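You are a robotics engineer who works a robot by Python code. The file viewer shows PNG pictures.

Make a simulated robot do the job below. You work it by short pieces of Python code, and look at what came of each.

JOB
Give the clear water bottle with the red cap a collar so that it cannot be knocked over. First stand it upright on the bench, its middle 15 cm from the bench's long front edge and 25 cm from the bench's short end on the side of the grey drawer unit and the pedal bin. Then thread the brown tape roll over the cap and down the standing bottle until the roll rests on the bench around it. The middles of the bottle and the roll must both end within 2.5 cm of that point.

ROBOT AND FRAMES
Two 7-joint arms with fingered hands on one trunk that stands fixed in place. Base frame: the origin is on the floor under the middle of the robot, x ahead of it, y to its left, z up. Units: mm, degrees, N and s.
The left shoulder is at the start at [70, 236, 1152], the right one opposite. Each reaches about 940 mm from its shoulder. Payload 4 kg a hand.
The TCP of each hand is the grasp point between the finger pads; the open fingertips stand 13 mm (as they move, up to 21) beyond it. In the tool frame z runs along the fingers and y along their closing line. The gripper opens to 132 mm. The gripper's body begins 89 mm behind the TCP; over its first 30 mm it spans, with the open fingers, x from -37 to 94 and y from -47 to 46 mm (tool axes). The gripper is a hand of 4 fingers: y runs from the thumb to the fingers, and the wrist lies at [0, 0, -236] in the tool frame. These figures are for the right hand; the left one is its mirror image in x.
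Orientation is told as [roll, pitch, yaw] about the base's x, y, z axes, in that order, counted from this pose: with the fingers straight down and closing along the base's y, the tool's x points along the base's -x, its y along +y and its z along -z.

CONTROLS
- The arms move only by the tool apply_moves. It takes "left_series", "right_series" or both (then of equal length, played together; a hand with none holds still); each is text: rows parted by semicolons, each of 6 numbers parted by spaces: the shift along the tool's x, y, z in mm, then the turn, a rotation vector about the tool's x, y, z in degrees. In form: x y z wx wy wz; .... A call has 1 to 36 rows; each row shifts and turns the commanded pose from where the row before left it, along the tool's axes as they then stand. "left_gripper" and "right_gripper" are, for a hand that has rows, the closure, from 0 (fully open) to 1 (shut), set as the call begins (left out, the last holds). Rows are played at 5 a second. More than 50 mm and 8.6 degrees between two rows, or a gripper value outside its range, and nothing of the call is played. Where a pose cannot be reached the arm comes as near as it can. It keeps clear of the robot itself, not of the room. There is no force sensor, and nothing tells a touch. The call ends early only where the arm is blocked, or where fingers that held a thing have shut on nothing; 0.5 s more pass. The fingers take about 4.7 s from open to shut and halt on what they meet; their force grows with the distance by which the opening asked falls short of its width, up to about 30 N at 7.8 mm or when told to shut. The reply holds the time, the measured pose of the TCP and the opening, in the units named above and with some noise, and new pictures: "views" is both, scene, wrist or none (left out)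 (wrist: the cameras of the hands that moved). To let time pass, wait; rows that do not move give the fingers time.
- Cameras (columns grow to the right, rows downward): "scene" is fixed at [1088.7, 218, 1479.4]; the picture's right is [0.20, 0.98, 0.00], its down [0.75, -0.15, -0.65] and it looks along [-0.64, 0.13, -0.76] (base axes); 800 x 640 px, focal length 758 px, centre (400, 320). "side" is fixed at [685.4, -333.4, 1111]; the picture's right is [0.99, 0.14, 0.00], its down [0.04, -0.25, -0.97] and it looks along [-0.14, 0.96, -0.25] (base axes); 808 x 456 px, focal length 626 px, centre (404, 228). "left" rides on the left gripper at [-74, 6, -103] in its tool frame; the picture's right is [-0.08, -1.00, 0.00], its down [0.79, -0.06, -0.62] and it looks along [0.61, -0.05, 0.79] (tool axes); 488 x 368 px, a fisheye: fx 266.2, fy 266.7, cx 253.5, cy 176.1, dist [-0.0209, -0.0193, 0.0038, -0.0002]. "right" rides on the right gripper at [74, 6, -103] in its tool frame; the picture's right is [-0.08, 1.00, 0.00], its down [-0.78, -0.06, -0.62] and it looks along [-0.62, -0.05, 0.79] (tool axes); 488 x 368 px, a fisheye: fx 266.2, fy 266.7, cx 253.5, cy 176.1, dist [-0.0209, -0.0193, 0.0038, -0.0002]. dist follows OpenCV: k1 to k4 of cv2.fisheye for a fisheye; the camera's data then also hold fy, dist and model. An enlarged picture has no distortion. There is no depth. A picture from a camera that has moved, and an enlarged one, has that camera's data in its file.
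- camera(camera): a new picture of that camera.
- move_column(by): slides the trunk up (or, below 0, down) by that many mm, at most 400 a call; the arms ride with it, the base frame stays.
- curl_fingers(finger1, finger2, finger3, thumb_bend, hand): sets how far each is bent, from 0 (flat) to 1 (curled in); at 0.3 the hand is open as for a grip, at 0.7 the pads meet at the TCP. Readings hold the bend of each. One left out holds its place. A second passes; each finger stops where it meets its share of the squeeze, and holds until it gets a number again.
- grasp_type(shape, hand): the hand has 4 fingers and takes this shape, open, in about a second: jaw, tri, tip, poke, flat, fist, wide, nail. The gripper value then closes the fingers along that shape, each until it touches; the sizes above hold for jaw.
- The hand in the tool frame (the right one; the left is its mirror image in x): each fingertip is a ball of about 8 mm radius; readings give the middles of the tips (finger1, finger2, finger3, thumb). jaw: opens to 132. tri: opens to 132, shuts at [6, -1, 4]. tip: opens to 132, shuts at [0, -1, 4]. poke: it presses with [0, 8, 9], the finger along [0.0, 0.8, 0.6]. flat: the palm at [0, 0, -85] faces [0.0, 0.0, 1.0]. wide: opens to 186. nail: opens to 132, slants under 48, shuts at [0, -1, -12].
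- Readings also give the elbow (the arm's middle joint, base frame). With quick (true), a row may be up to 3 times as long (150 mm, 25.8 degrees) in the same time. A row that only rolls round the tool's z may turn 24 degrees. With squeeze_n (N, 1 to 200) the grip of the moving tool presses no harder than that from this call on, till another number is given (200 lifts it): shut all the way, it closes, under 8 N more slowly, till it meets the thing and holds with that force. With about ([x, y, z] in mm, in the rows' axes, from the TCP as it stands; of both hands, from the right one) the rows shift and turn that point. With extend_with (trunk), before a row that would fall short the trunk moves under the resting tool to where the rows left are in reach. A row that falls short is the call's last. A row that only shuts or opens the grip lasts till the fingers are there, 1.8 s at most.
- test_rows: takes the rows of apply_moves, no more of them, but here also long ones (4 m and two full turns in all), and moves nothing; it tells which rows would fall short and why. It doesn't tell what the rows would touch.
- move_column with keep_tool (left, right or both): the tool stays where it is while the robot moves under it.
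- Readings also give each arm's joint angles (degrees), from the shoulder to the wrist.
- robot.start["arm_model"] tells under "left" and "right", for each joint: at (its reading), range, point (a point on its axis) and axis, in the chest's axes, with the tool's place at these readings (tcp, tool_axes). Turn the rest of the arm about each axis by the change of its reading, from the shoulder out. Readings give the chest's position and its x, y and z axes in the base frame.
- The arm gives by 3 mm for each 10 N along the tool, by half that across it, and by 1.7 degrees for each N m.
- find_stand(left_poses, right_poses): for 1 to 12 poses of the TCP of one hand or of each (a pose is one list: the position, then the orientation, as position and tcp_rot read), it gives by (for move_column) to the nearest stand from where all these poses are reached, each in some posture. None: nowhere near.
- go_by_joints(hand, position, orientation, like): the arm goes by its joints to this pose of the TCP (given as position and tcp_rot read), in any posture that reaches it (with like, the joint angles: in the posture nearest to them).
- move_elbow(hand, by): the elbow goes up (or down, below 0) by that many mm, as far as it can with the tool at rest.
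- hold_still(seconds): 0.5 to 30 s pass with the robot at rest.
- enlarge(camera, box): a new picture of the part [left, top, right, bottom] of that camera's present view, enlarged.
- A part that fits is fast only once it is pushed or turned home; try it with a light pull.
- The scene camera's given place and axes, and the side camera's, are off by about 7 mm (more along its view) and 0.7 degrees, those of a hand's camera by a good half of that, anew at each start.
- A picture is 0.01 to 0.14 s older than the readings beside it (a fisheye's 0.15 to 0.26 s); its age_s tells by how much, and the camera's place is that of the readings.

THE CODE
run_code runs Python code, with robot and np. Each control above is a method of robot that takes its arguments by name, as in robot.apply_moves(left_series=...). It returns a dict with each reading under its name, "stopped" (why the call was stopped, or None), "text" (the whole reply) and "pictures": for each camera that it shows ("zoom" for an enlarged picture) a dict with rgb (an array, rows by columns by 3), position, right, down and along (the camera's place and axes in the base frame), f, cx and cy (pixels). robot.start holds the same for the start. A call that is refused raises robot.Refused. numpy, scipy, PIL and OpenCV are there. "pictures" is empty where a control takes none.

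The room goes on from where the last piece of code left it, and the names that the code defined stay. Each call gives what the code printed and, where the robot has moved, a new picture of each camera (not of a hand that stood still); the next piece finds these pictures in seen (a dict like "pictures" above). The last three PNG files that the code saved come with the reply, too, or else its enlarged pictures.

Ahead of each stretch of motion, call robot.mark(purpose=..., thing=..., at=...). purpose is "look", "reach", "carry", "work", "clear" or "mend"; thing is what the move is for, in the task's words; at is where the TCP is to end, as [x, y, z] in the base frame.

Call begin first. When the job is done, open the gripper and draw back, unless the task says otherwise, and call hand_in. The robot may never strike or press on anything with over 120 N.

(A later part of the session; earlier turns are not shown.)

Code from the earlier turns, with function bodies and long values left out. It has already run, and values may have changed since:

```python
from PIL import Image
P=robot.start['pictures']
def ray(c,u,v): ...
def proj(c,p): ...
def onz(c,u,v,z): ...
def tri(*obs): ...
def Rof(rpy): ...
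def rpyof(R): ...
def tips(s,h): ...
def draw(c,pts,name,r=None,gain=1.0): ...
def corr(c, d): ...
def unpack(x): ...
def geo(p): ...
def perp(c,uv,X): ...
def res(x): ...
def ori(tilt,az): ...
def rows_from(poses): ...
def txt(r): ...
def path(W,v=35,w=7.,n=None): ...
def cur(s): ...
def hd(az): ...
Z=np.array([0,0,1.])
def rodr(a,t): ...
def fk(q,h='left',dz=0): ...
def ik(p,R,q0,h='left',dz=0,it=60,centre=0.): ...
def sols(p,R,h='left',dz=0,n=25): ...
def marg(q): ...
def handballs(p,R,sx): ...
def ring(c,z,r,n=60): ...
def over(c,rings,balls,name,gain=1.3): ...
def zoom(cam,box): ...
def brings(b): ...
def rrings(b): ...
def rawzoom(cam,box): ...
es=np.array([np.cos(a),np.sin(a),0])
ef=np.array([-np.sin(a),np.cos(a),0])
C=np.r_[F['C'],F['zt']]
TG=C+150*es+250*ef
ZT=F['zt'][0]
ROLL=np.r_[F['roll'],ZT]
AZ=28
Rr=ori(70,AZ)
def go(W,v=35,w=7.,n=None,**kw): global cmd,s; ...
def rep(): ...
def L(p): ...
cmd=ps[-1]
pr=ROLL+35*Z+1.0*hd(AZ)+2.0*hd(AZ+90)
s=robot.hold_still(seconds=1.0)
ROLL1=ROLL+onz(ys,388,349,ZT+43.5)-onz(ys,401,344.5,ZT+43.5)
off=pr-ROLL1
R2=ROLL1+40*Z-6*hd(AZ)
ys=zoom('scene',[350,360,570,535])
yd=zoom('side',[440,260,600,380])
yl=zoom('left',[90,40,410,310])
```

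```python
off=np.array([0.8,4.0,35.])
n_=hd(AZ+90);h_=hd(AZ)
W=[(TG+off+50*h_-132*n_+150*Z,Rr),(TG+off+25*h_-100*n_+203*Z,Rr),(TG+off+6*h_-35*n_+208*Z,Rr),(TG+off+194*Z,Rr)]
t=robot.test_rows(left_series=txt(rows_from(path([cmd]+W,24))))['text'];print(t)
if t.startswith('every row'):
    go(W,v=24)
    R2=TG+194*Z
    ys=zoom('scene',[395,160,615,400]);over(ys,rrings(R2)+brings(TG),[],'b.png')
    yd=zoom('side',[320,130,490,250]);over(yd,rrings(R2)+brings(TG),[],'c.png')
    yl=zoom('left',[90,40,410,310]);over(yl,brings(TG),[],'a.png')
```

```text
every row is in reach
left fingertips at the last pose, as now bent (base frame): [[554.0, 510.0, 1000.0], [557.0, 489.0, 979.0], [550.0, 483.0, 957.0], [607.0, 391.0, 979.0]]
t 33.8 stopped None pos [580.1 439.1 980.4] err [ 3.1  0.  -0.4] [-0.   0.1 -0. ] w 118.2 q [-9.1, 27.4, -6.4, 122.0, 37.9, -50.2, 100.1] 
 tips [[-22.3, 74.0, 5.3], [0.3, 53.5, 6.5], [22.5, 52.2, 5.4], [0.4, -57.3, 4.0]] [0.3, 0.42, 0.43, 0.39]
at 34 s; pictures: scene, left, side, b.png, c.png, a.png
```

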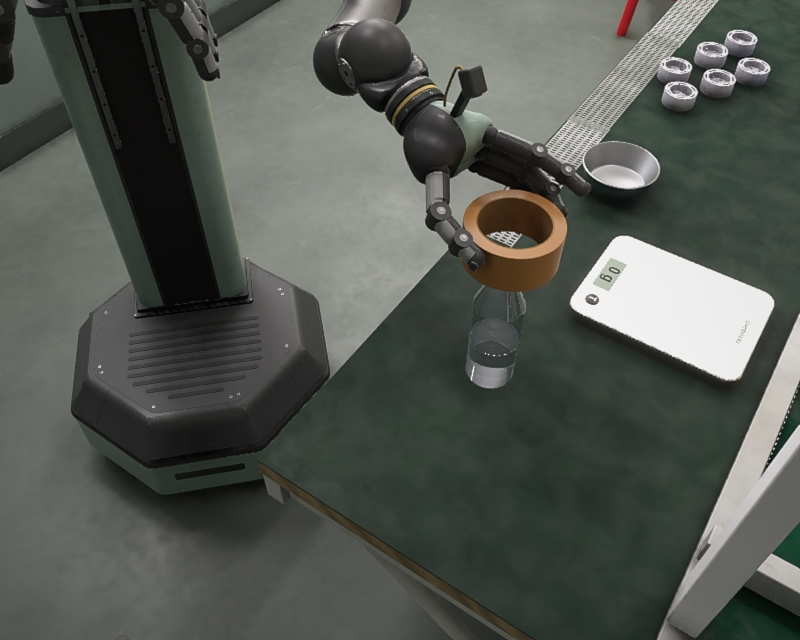

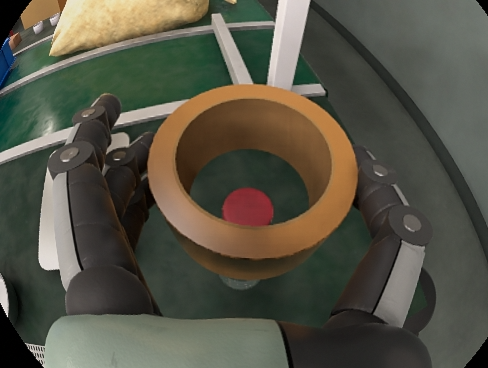

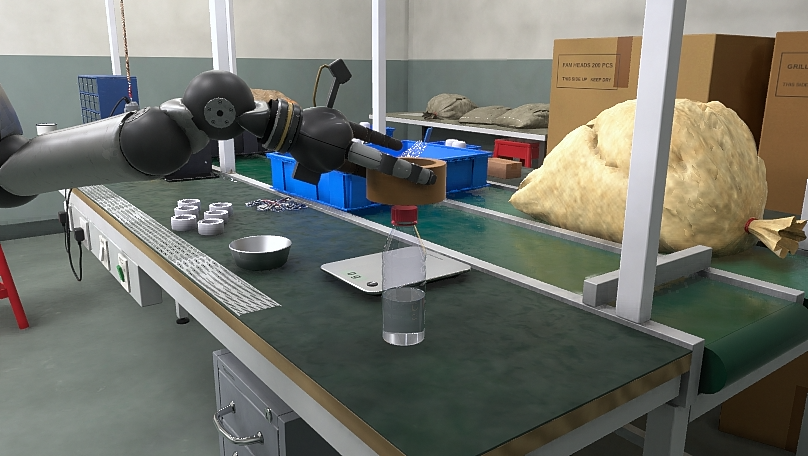

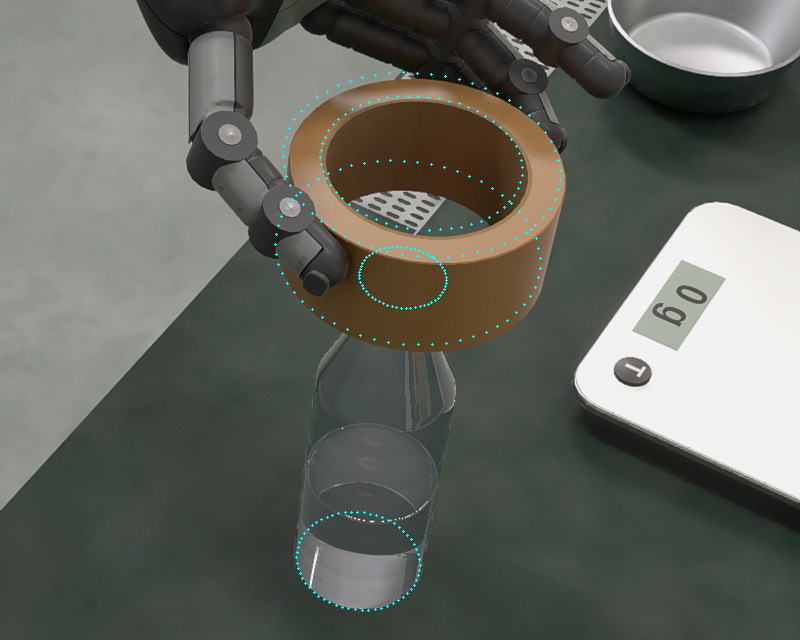

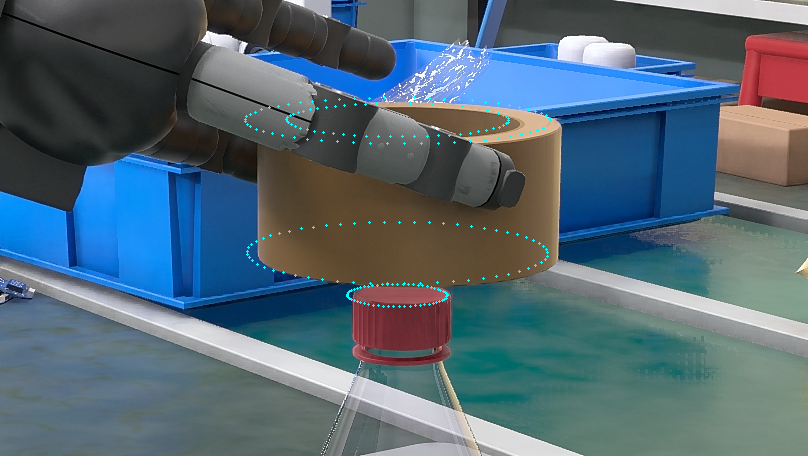

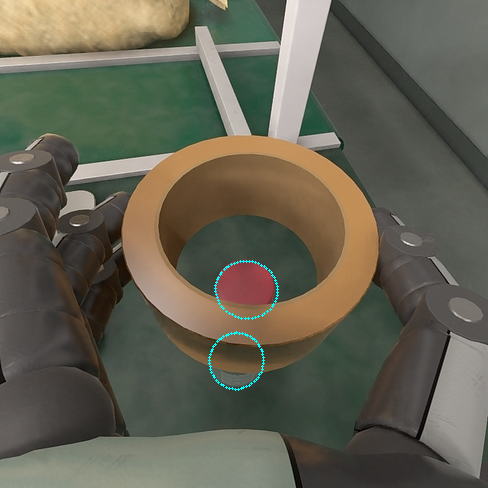

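```python
off=off+np.array([-1.5,-1.0,0])
robot.mark(purpose='work',thing='brown tape roll',at=L(TG+off))
go([(TG+off+128*Z,Rr)],v=15)
R2=TG+128*Z
ys=zoom('scene',[410,200,600,400]);over(ys,rrings(R2)+brings(TG),[],'b.png')
yd=zoom('side',[320,180,490,300]);over(yd,rrings(R2)+brings(TG),[],'c.png')
yl=zoom('left',[120,60,390,300]);over(yl,brings(TG),[],'a.png')
```

```text
t 35.6 stopped None pos [577.3 437.4 913.9] err [ 1.8 -0.7 -0.9] [-0.   0.1  0. ] w 118.2 q [-12.0, 25.6, -8.3, 114.3, 36.4, -40.1, 104.9] 
 tips [[-22.3, 74.0, 5.3], [0.3, 53.5, 6.5], [22.5, 52.2, 5.4], [0.4, -57.3, 4.0]] [0.3, 0.42, 0.43, 0.39]
at 36 s; pictures: scene, left, side, b.png, c.png, a.png
```

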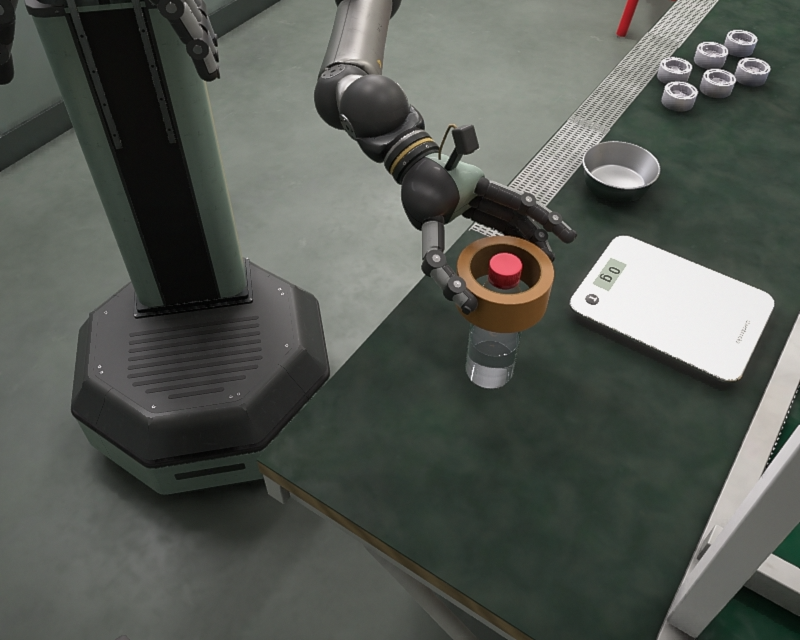

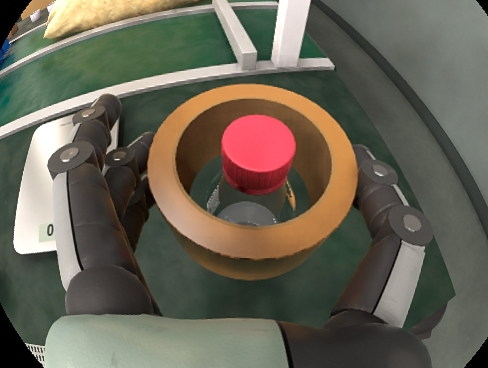

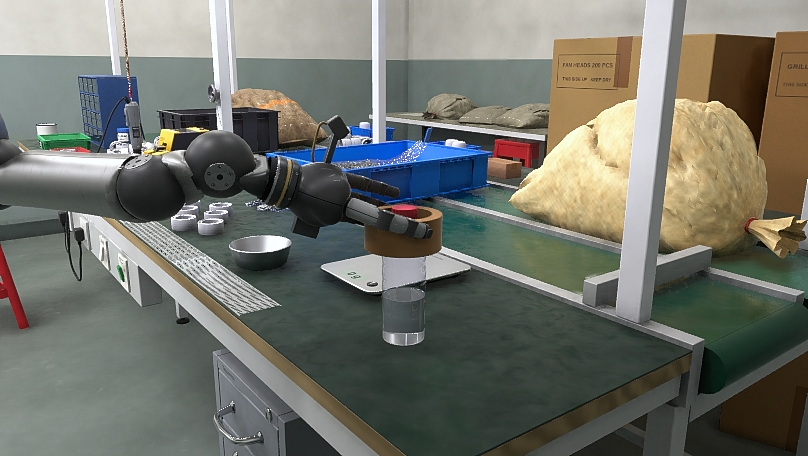

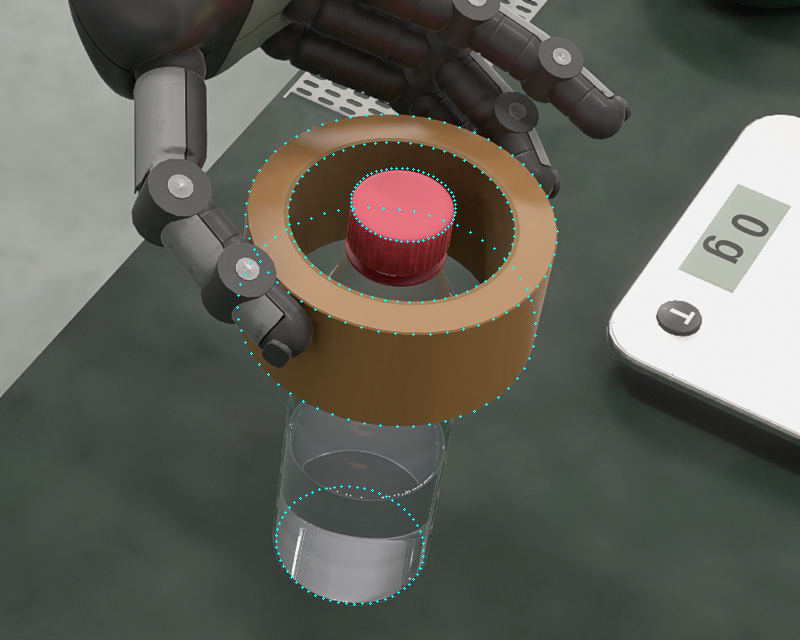

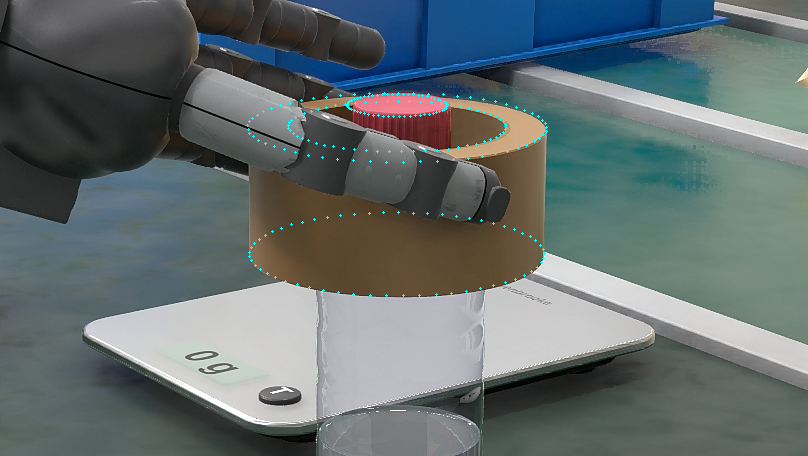

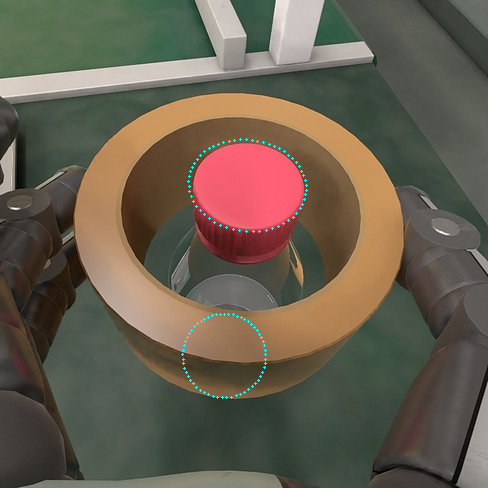

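```python
pe=TG+off+np.array([1.0,0,-0.3])
robot.mark(purpose='work',thing='brown tape roll',at=L(pe))
go([(pe,Rr)],v=13)
ys=zoom('scene',[400,240,590,420]);over(ys,rrings(TG)+brings(TG)[1:],[],'b.png')
yd=zoom('side',[290,195,500,370]);over(yd,rrings(TG)+brings(TG)[1:],[],'c.png')
```

```text
t 38.4 stopped None pos [577.7 439.4 787.7] err [1.2 1.3 1.2] [0.  0.  0.1] w 118.2 q [-10.5, 21.3, -12.1, 93.1, 34.2, -21.9, 113.3] 
 tips [[-22.3, 74.0, 5.3], [0.3, 53.5, 6.5], [22.5, 52.2, 5.4], [0.4, -57.3, 4.0]] [0.3, 0.42, 0.43, 0.39]
at 38 s; pictures: scene, left, side, b.png, c.png
```

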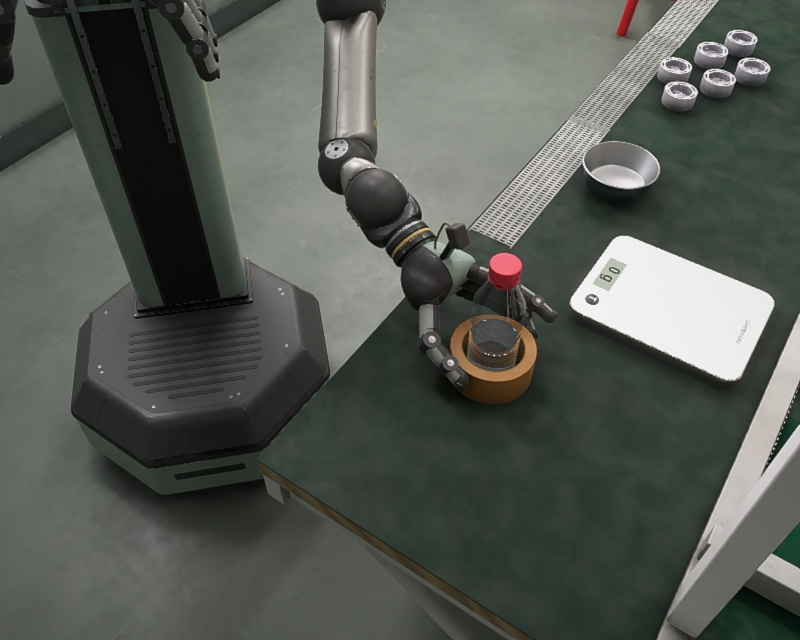

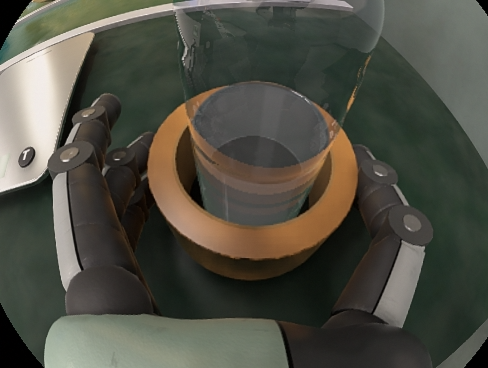

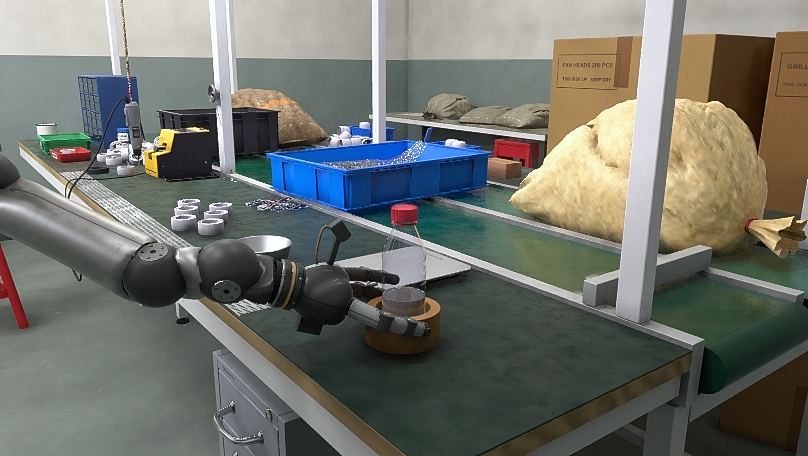

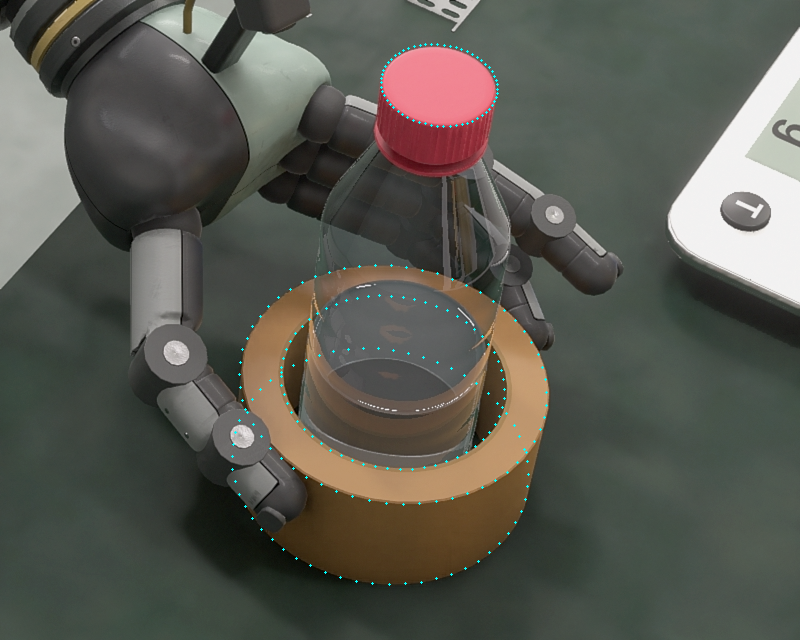

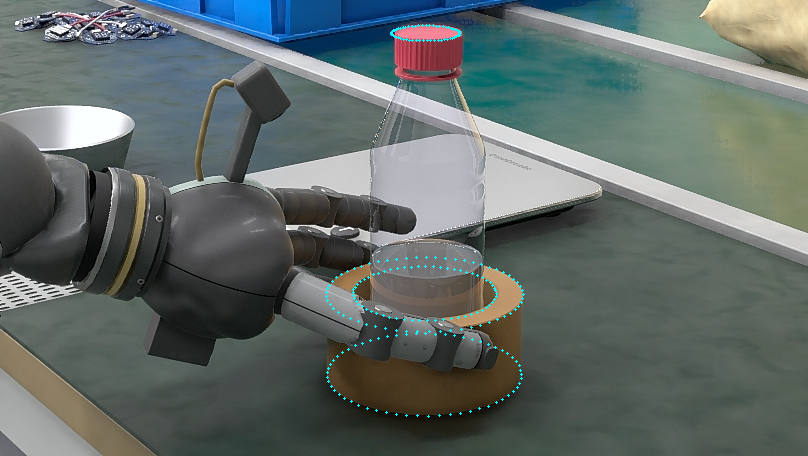

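```python
pf=pe-160*h_+85*Z
robot.mark(purpose='clear',thing='brown tape roll',at=L(pf))
s=robot.apply_moves(left_series='0 0 0 0 0 0',left_gripper=0.0);rep()
ft=np.array(s['left_fingertips'])
if ft[:3,1].min()>67 and ft[3,1]<-69:
    go([(pe-70*h_+22*Z,Rr),(pf,Rr)],v=28)
ys=zoom('scene',[400,240,590,420]);over(ys,rrings(TG)+brings(TG)[1:],[],'b.png')
yd=zoom('side',[290,195,500,370]);over(yd,rrings(TG)+brings(TG)[1:],[],'c.png')
def centre(y,fn,z):
    m=fn(y['rgb'].astype(int));v,u=np.nonzero(m);return onz(y,u.mean(),v.mean(),z)
cp=centre(ys,lambda i:(i[...,0]>215)&(i[...,1]<125),ZT+179)
print('bottle from front edge, from short end:',(cp-C)@es,(cp-C)@ef)
d=np.abs(robot.camera(camera='scene')['pictures']['scene']['rgb'].astype(int)-P['scene']['rgb']).max(2)
Image.fromarray(np.clip(d*3,0,255).astype(np.uint8)).save('a.png')
```

```text
t 39.1 stopped None pos [577.4 439.4 787.3] err [0.9 1.3 0.8] [-0.1  0.2 -0.1] w 105.3 q [-10.5, 21.3, -12.1, 93.0, 34.3, -21.8, 113.2] 
 tips [[-22.3, 74.0, 5.3], [0.2, 55.1, 6.4], [23.0, 53.9, 6.6], [0.0, -59.5, 3.9]] [0.3, 0.42, 0.42, 0.39]
bottle from front edge, from short end: 150.26931575082367 249.29729058535364
at 40 s; pictures: scene, left, side, b.png, c.png, a.png
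```

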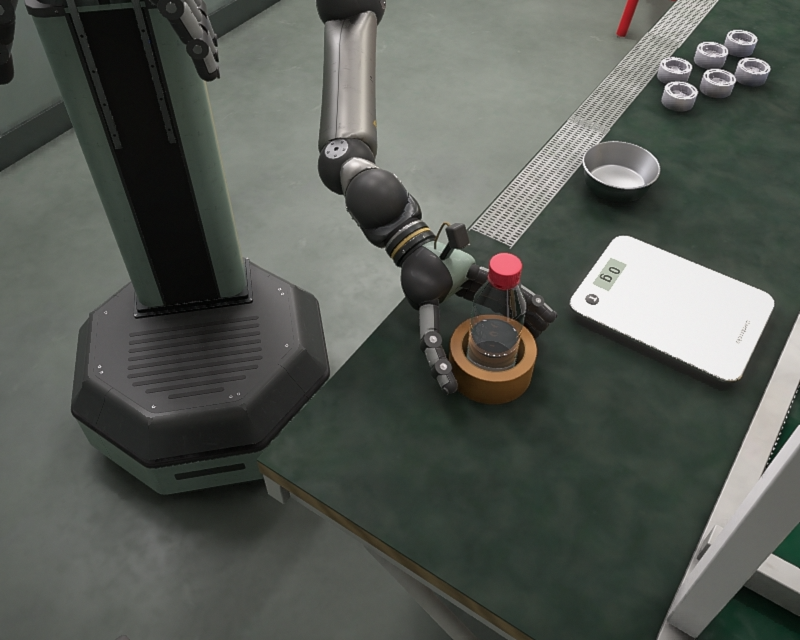

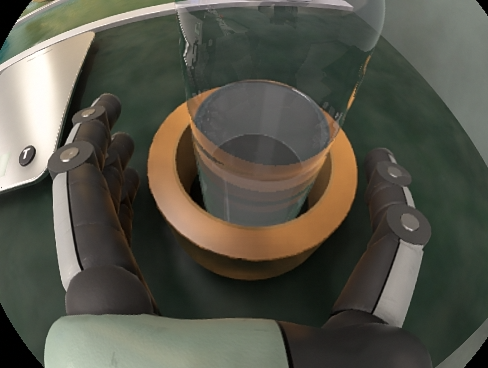

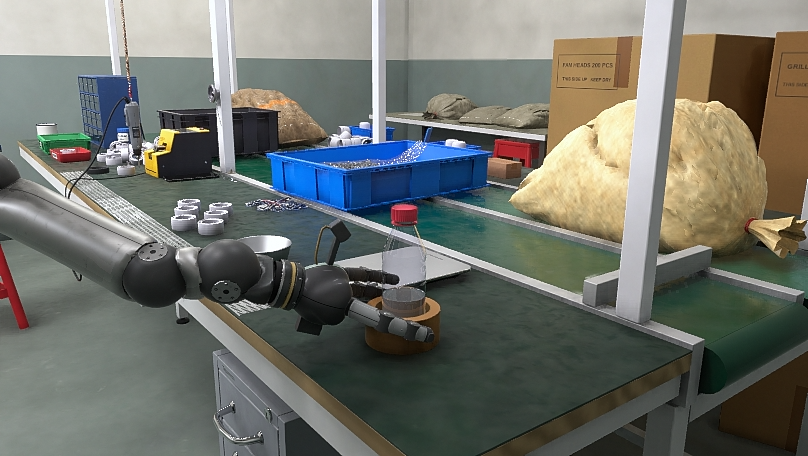

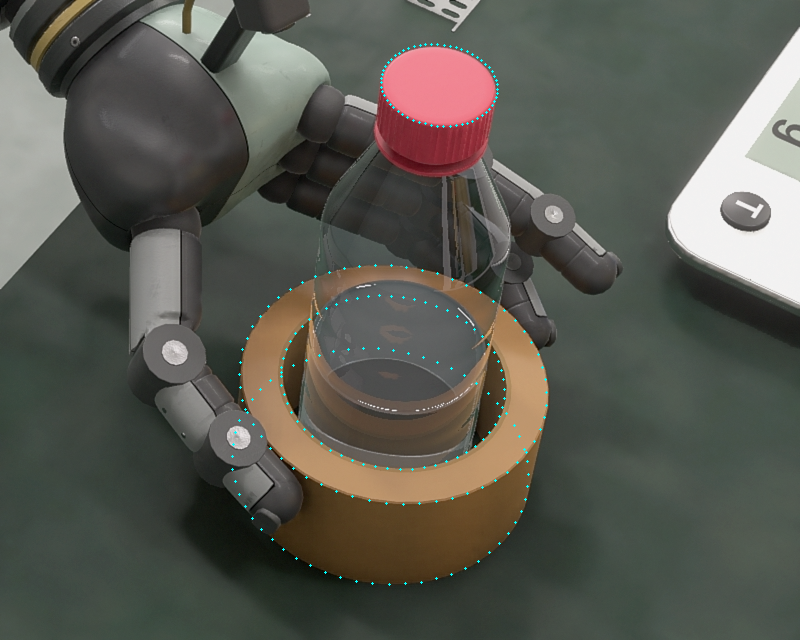

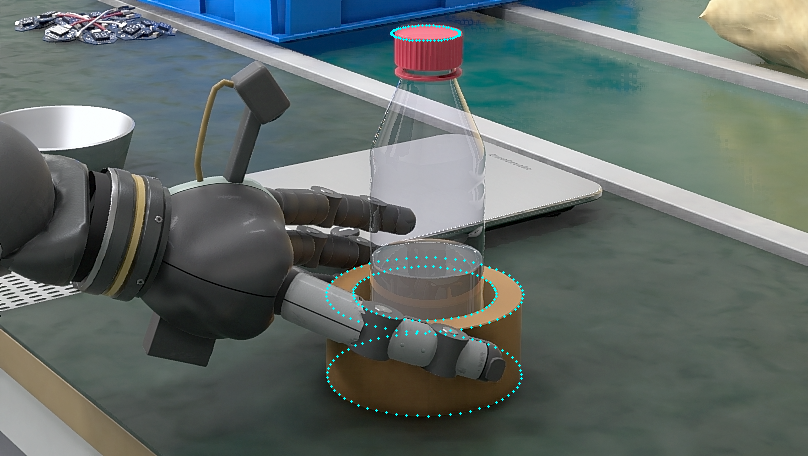

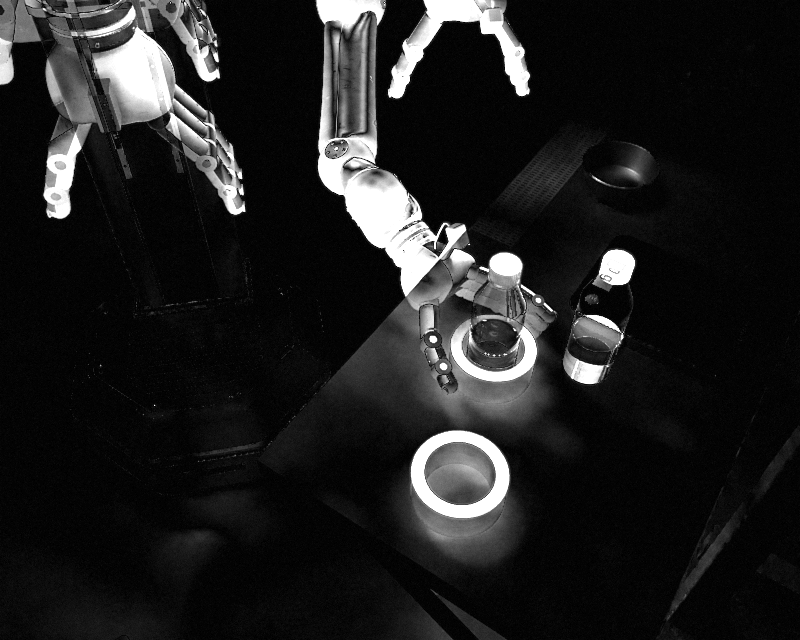

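```python
robot.mark(purpose='clear',thing='brown tape roll',at=L(pf))
go([(pe-70*h_+22*Z,Rr),(pf,Rr)],v=28)
ys=zoom('scene',[400,240,590,420]);over(ys,rrings(TG)+brings(TG)[1:],[],'b.png')
yd=zoom('side',[290,195,500,370]);over(yd,rrings(TG)+brings(TG)[1:],[],'c.png')
cp=centre(ys,lambda i:(i[...,0]>215)&(i[...,1]<125),ZT+179)
print('bottle from front edge, from short end:',(cp-C)@es,(cp-C)@ef)
```

```text
t 42.1 stopped None pos [434.4 364.2 872.3] err [-0.8  1.3  0.8] [-0. -0.  0.] w 131.1 q [-33.5, 18.9, -17.7, 126.4, 51.5, -23.3, 94.4] 
 tips [[-22.3, 74.0, 5.3], [-0.5, 74.4, 4.8], [23.2, 74.5, 5.3], [-0.3, -76.7, 3.6]] [0.3, 0.3, 0.3, 0.3]
bottle from front edge, from short end: 150.27022495903248 249.29706486238064
at 42 s; pictures: scene, left, side, b.png, c.png
```

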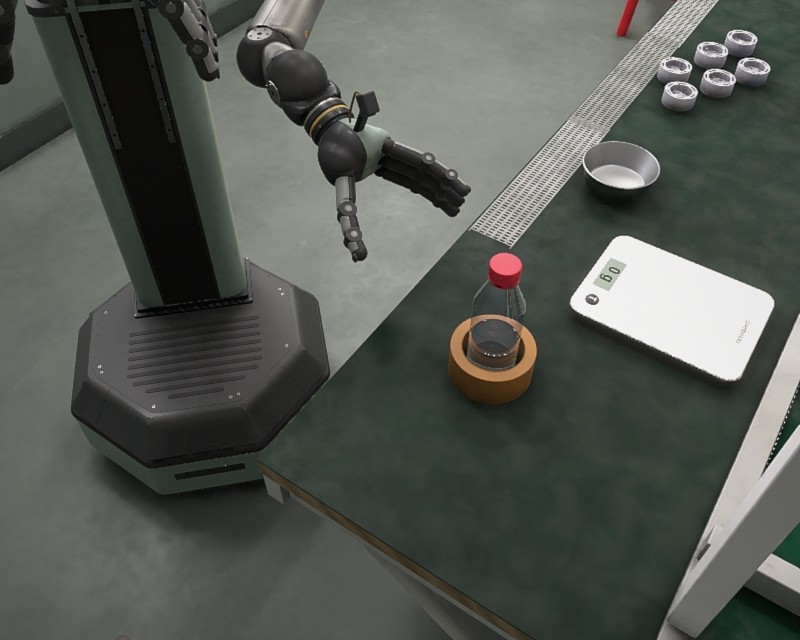

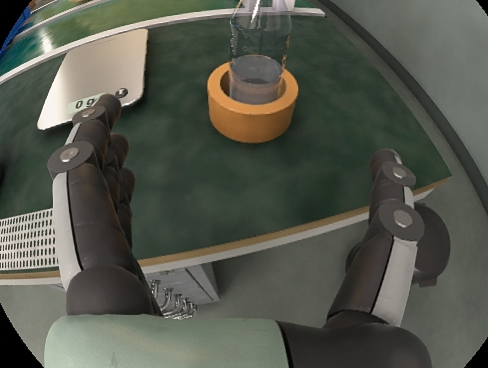

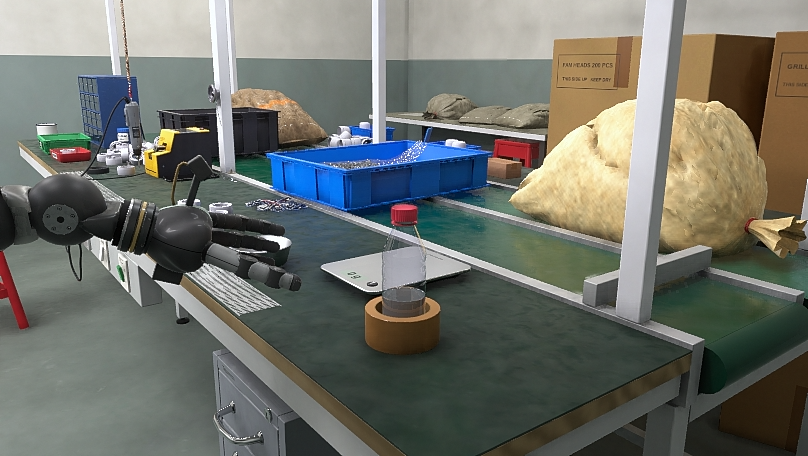

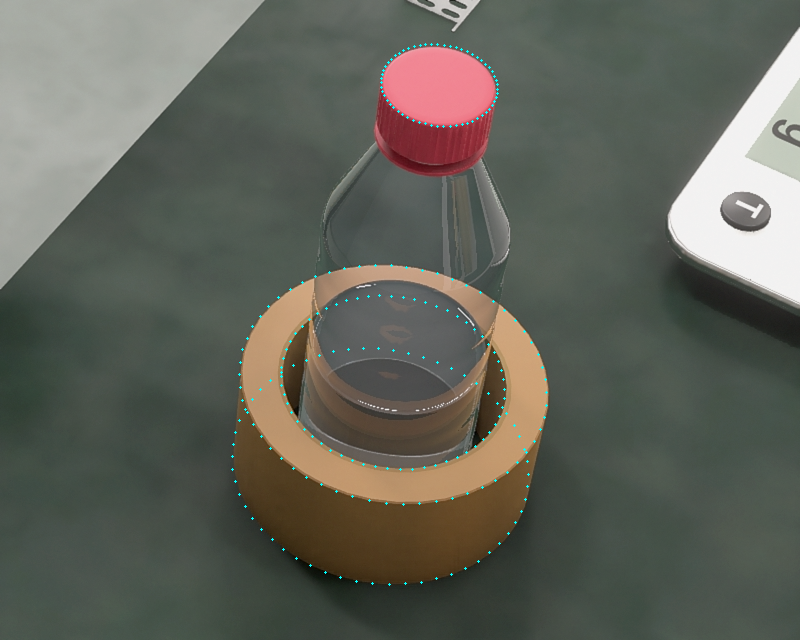

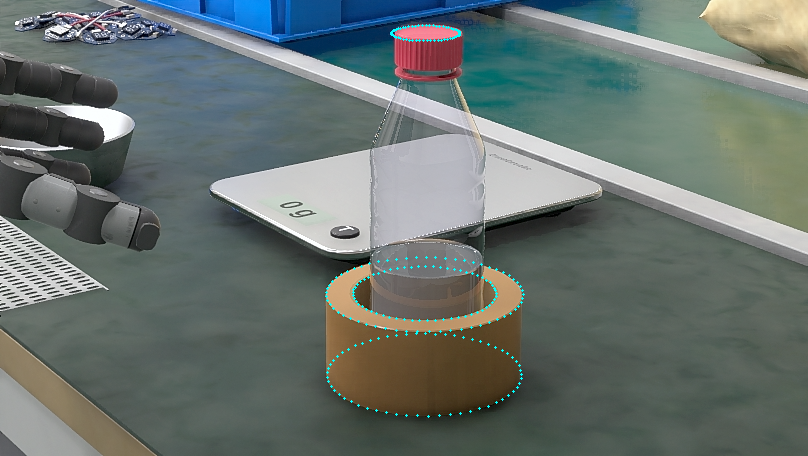

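Request:
hand_in()

```text
Handed in.
```

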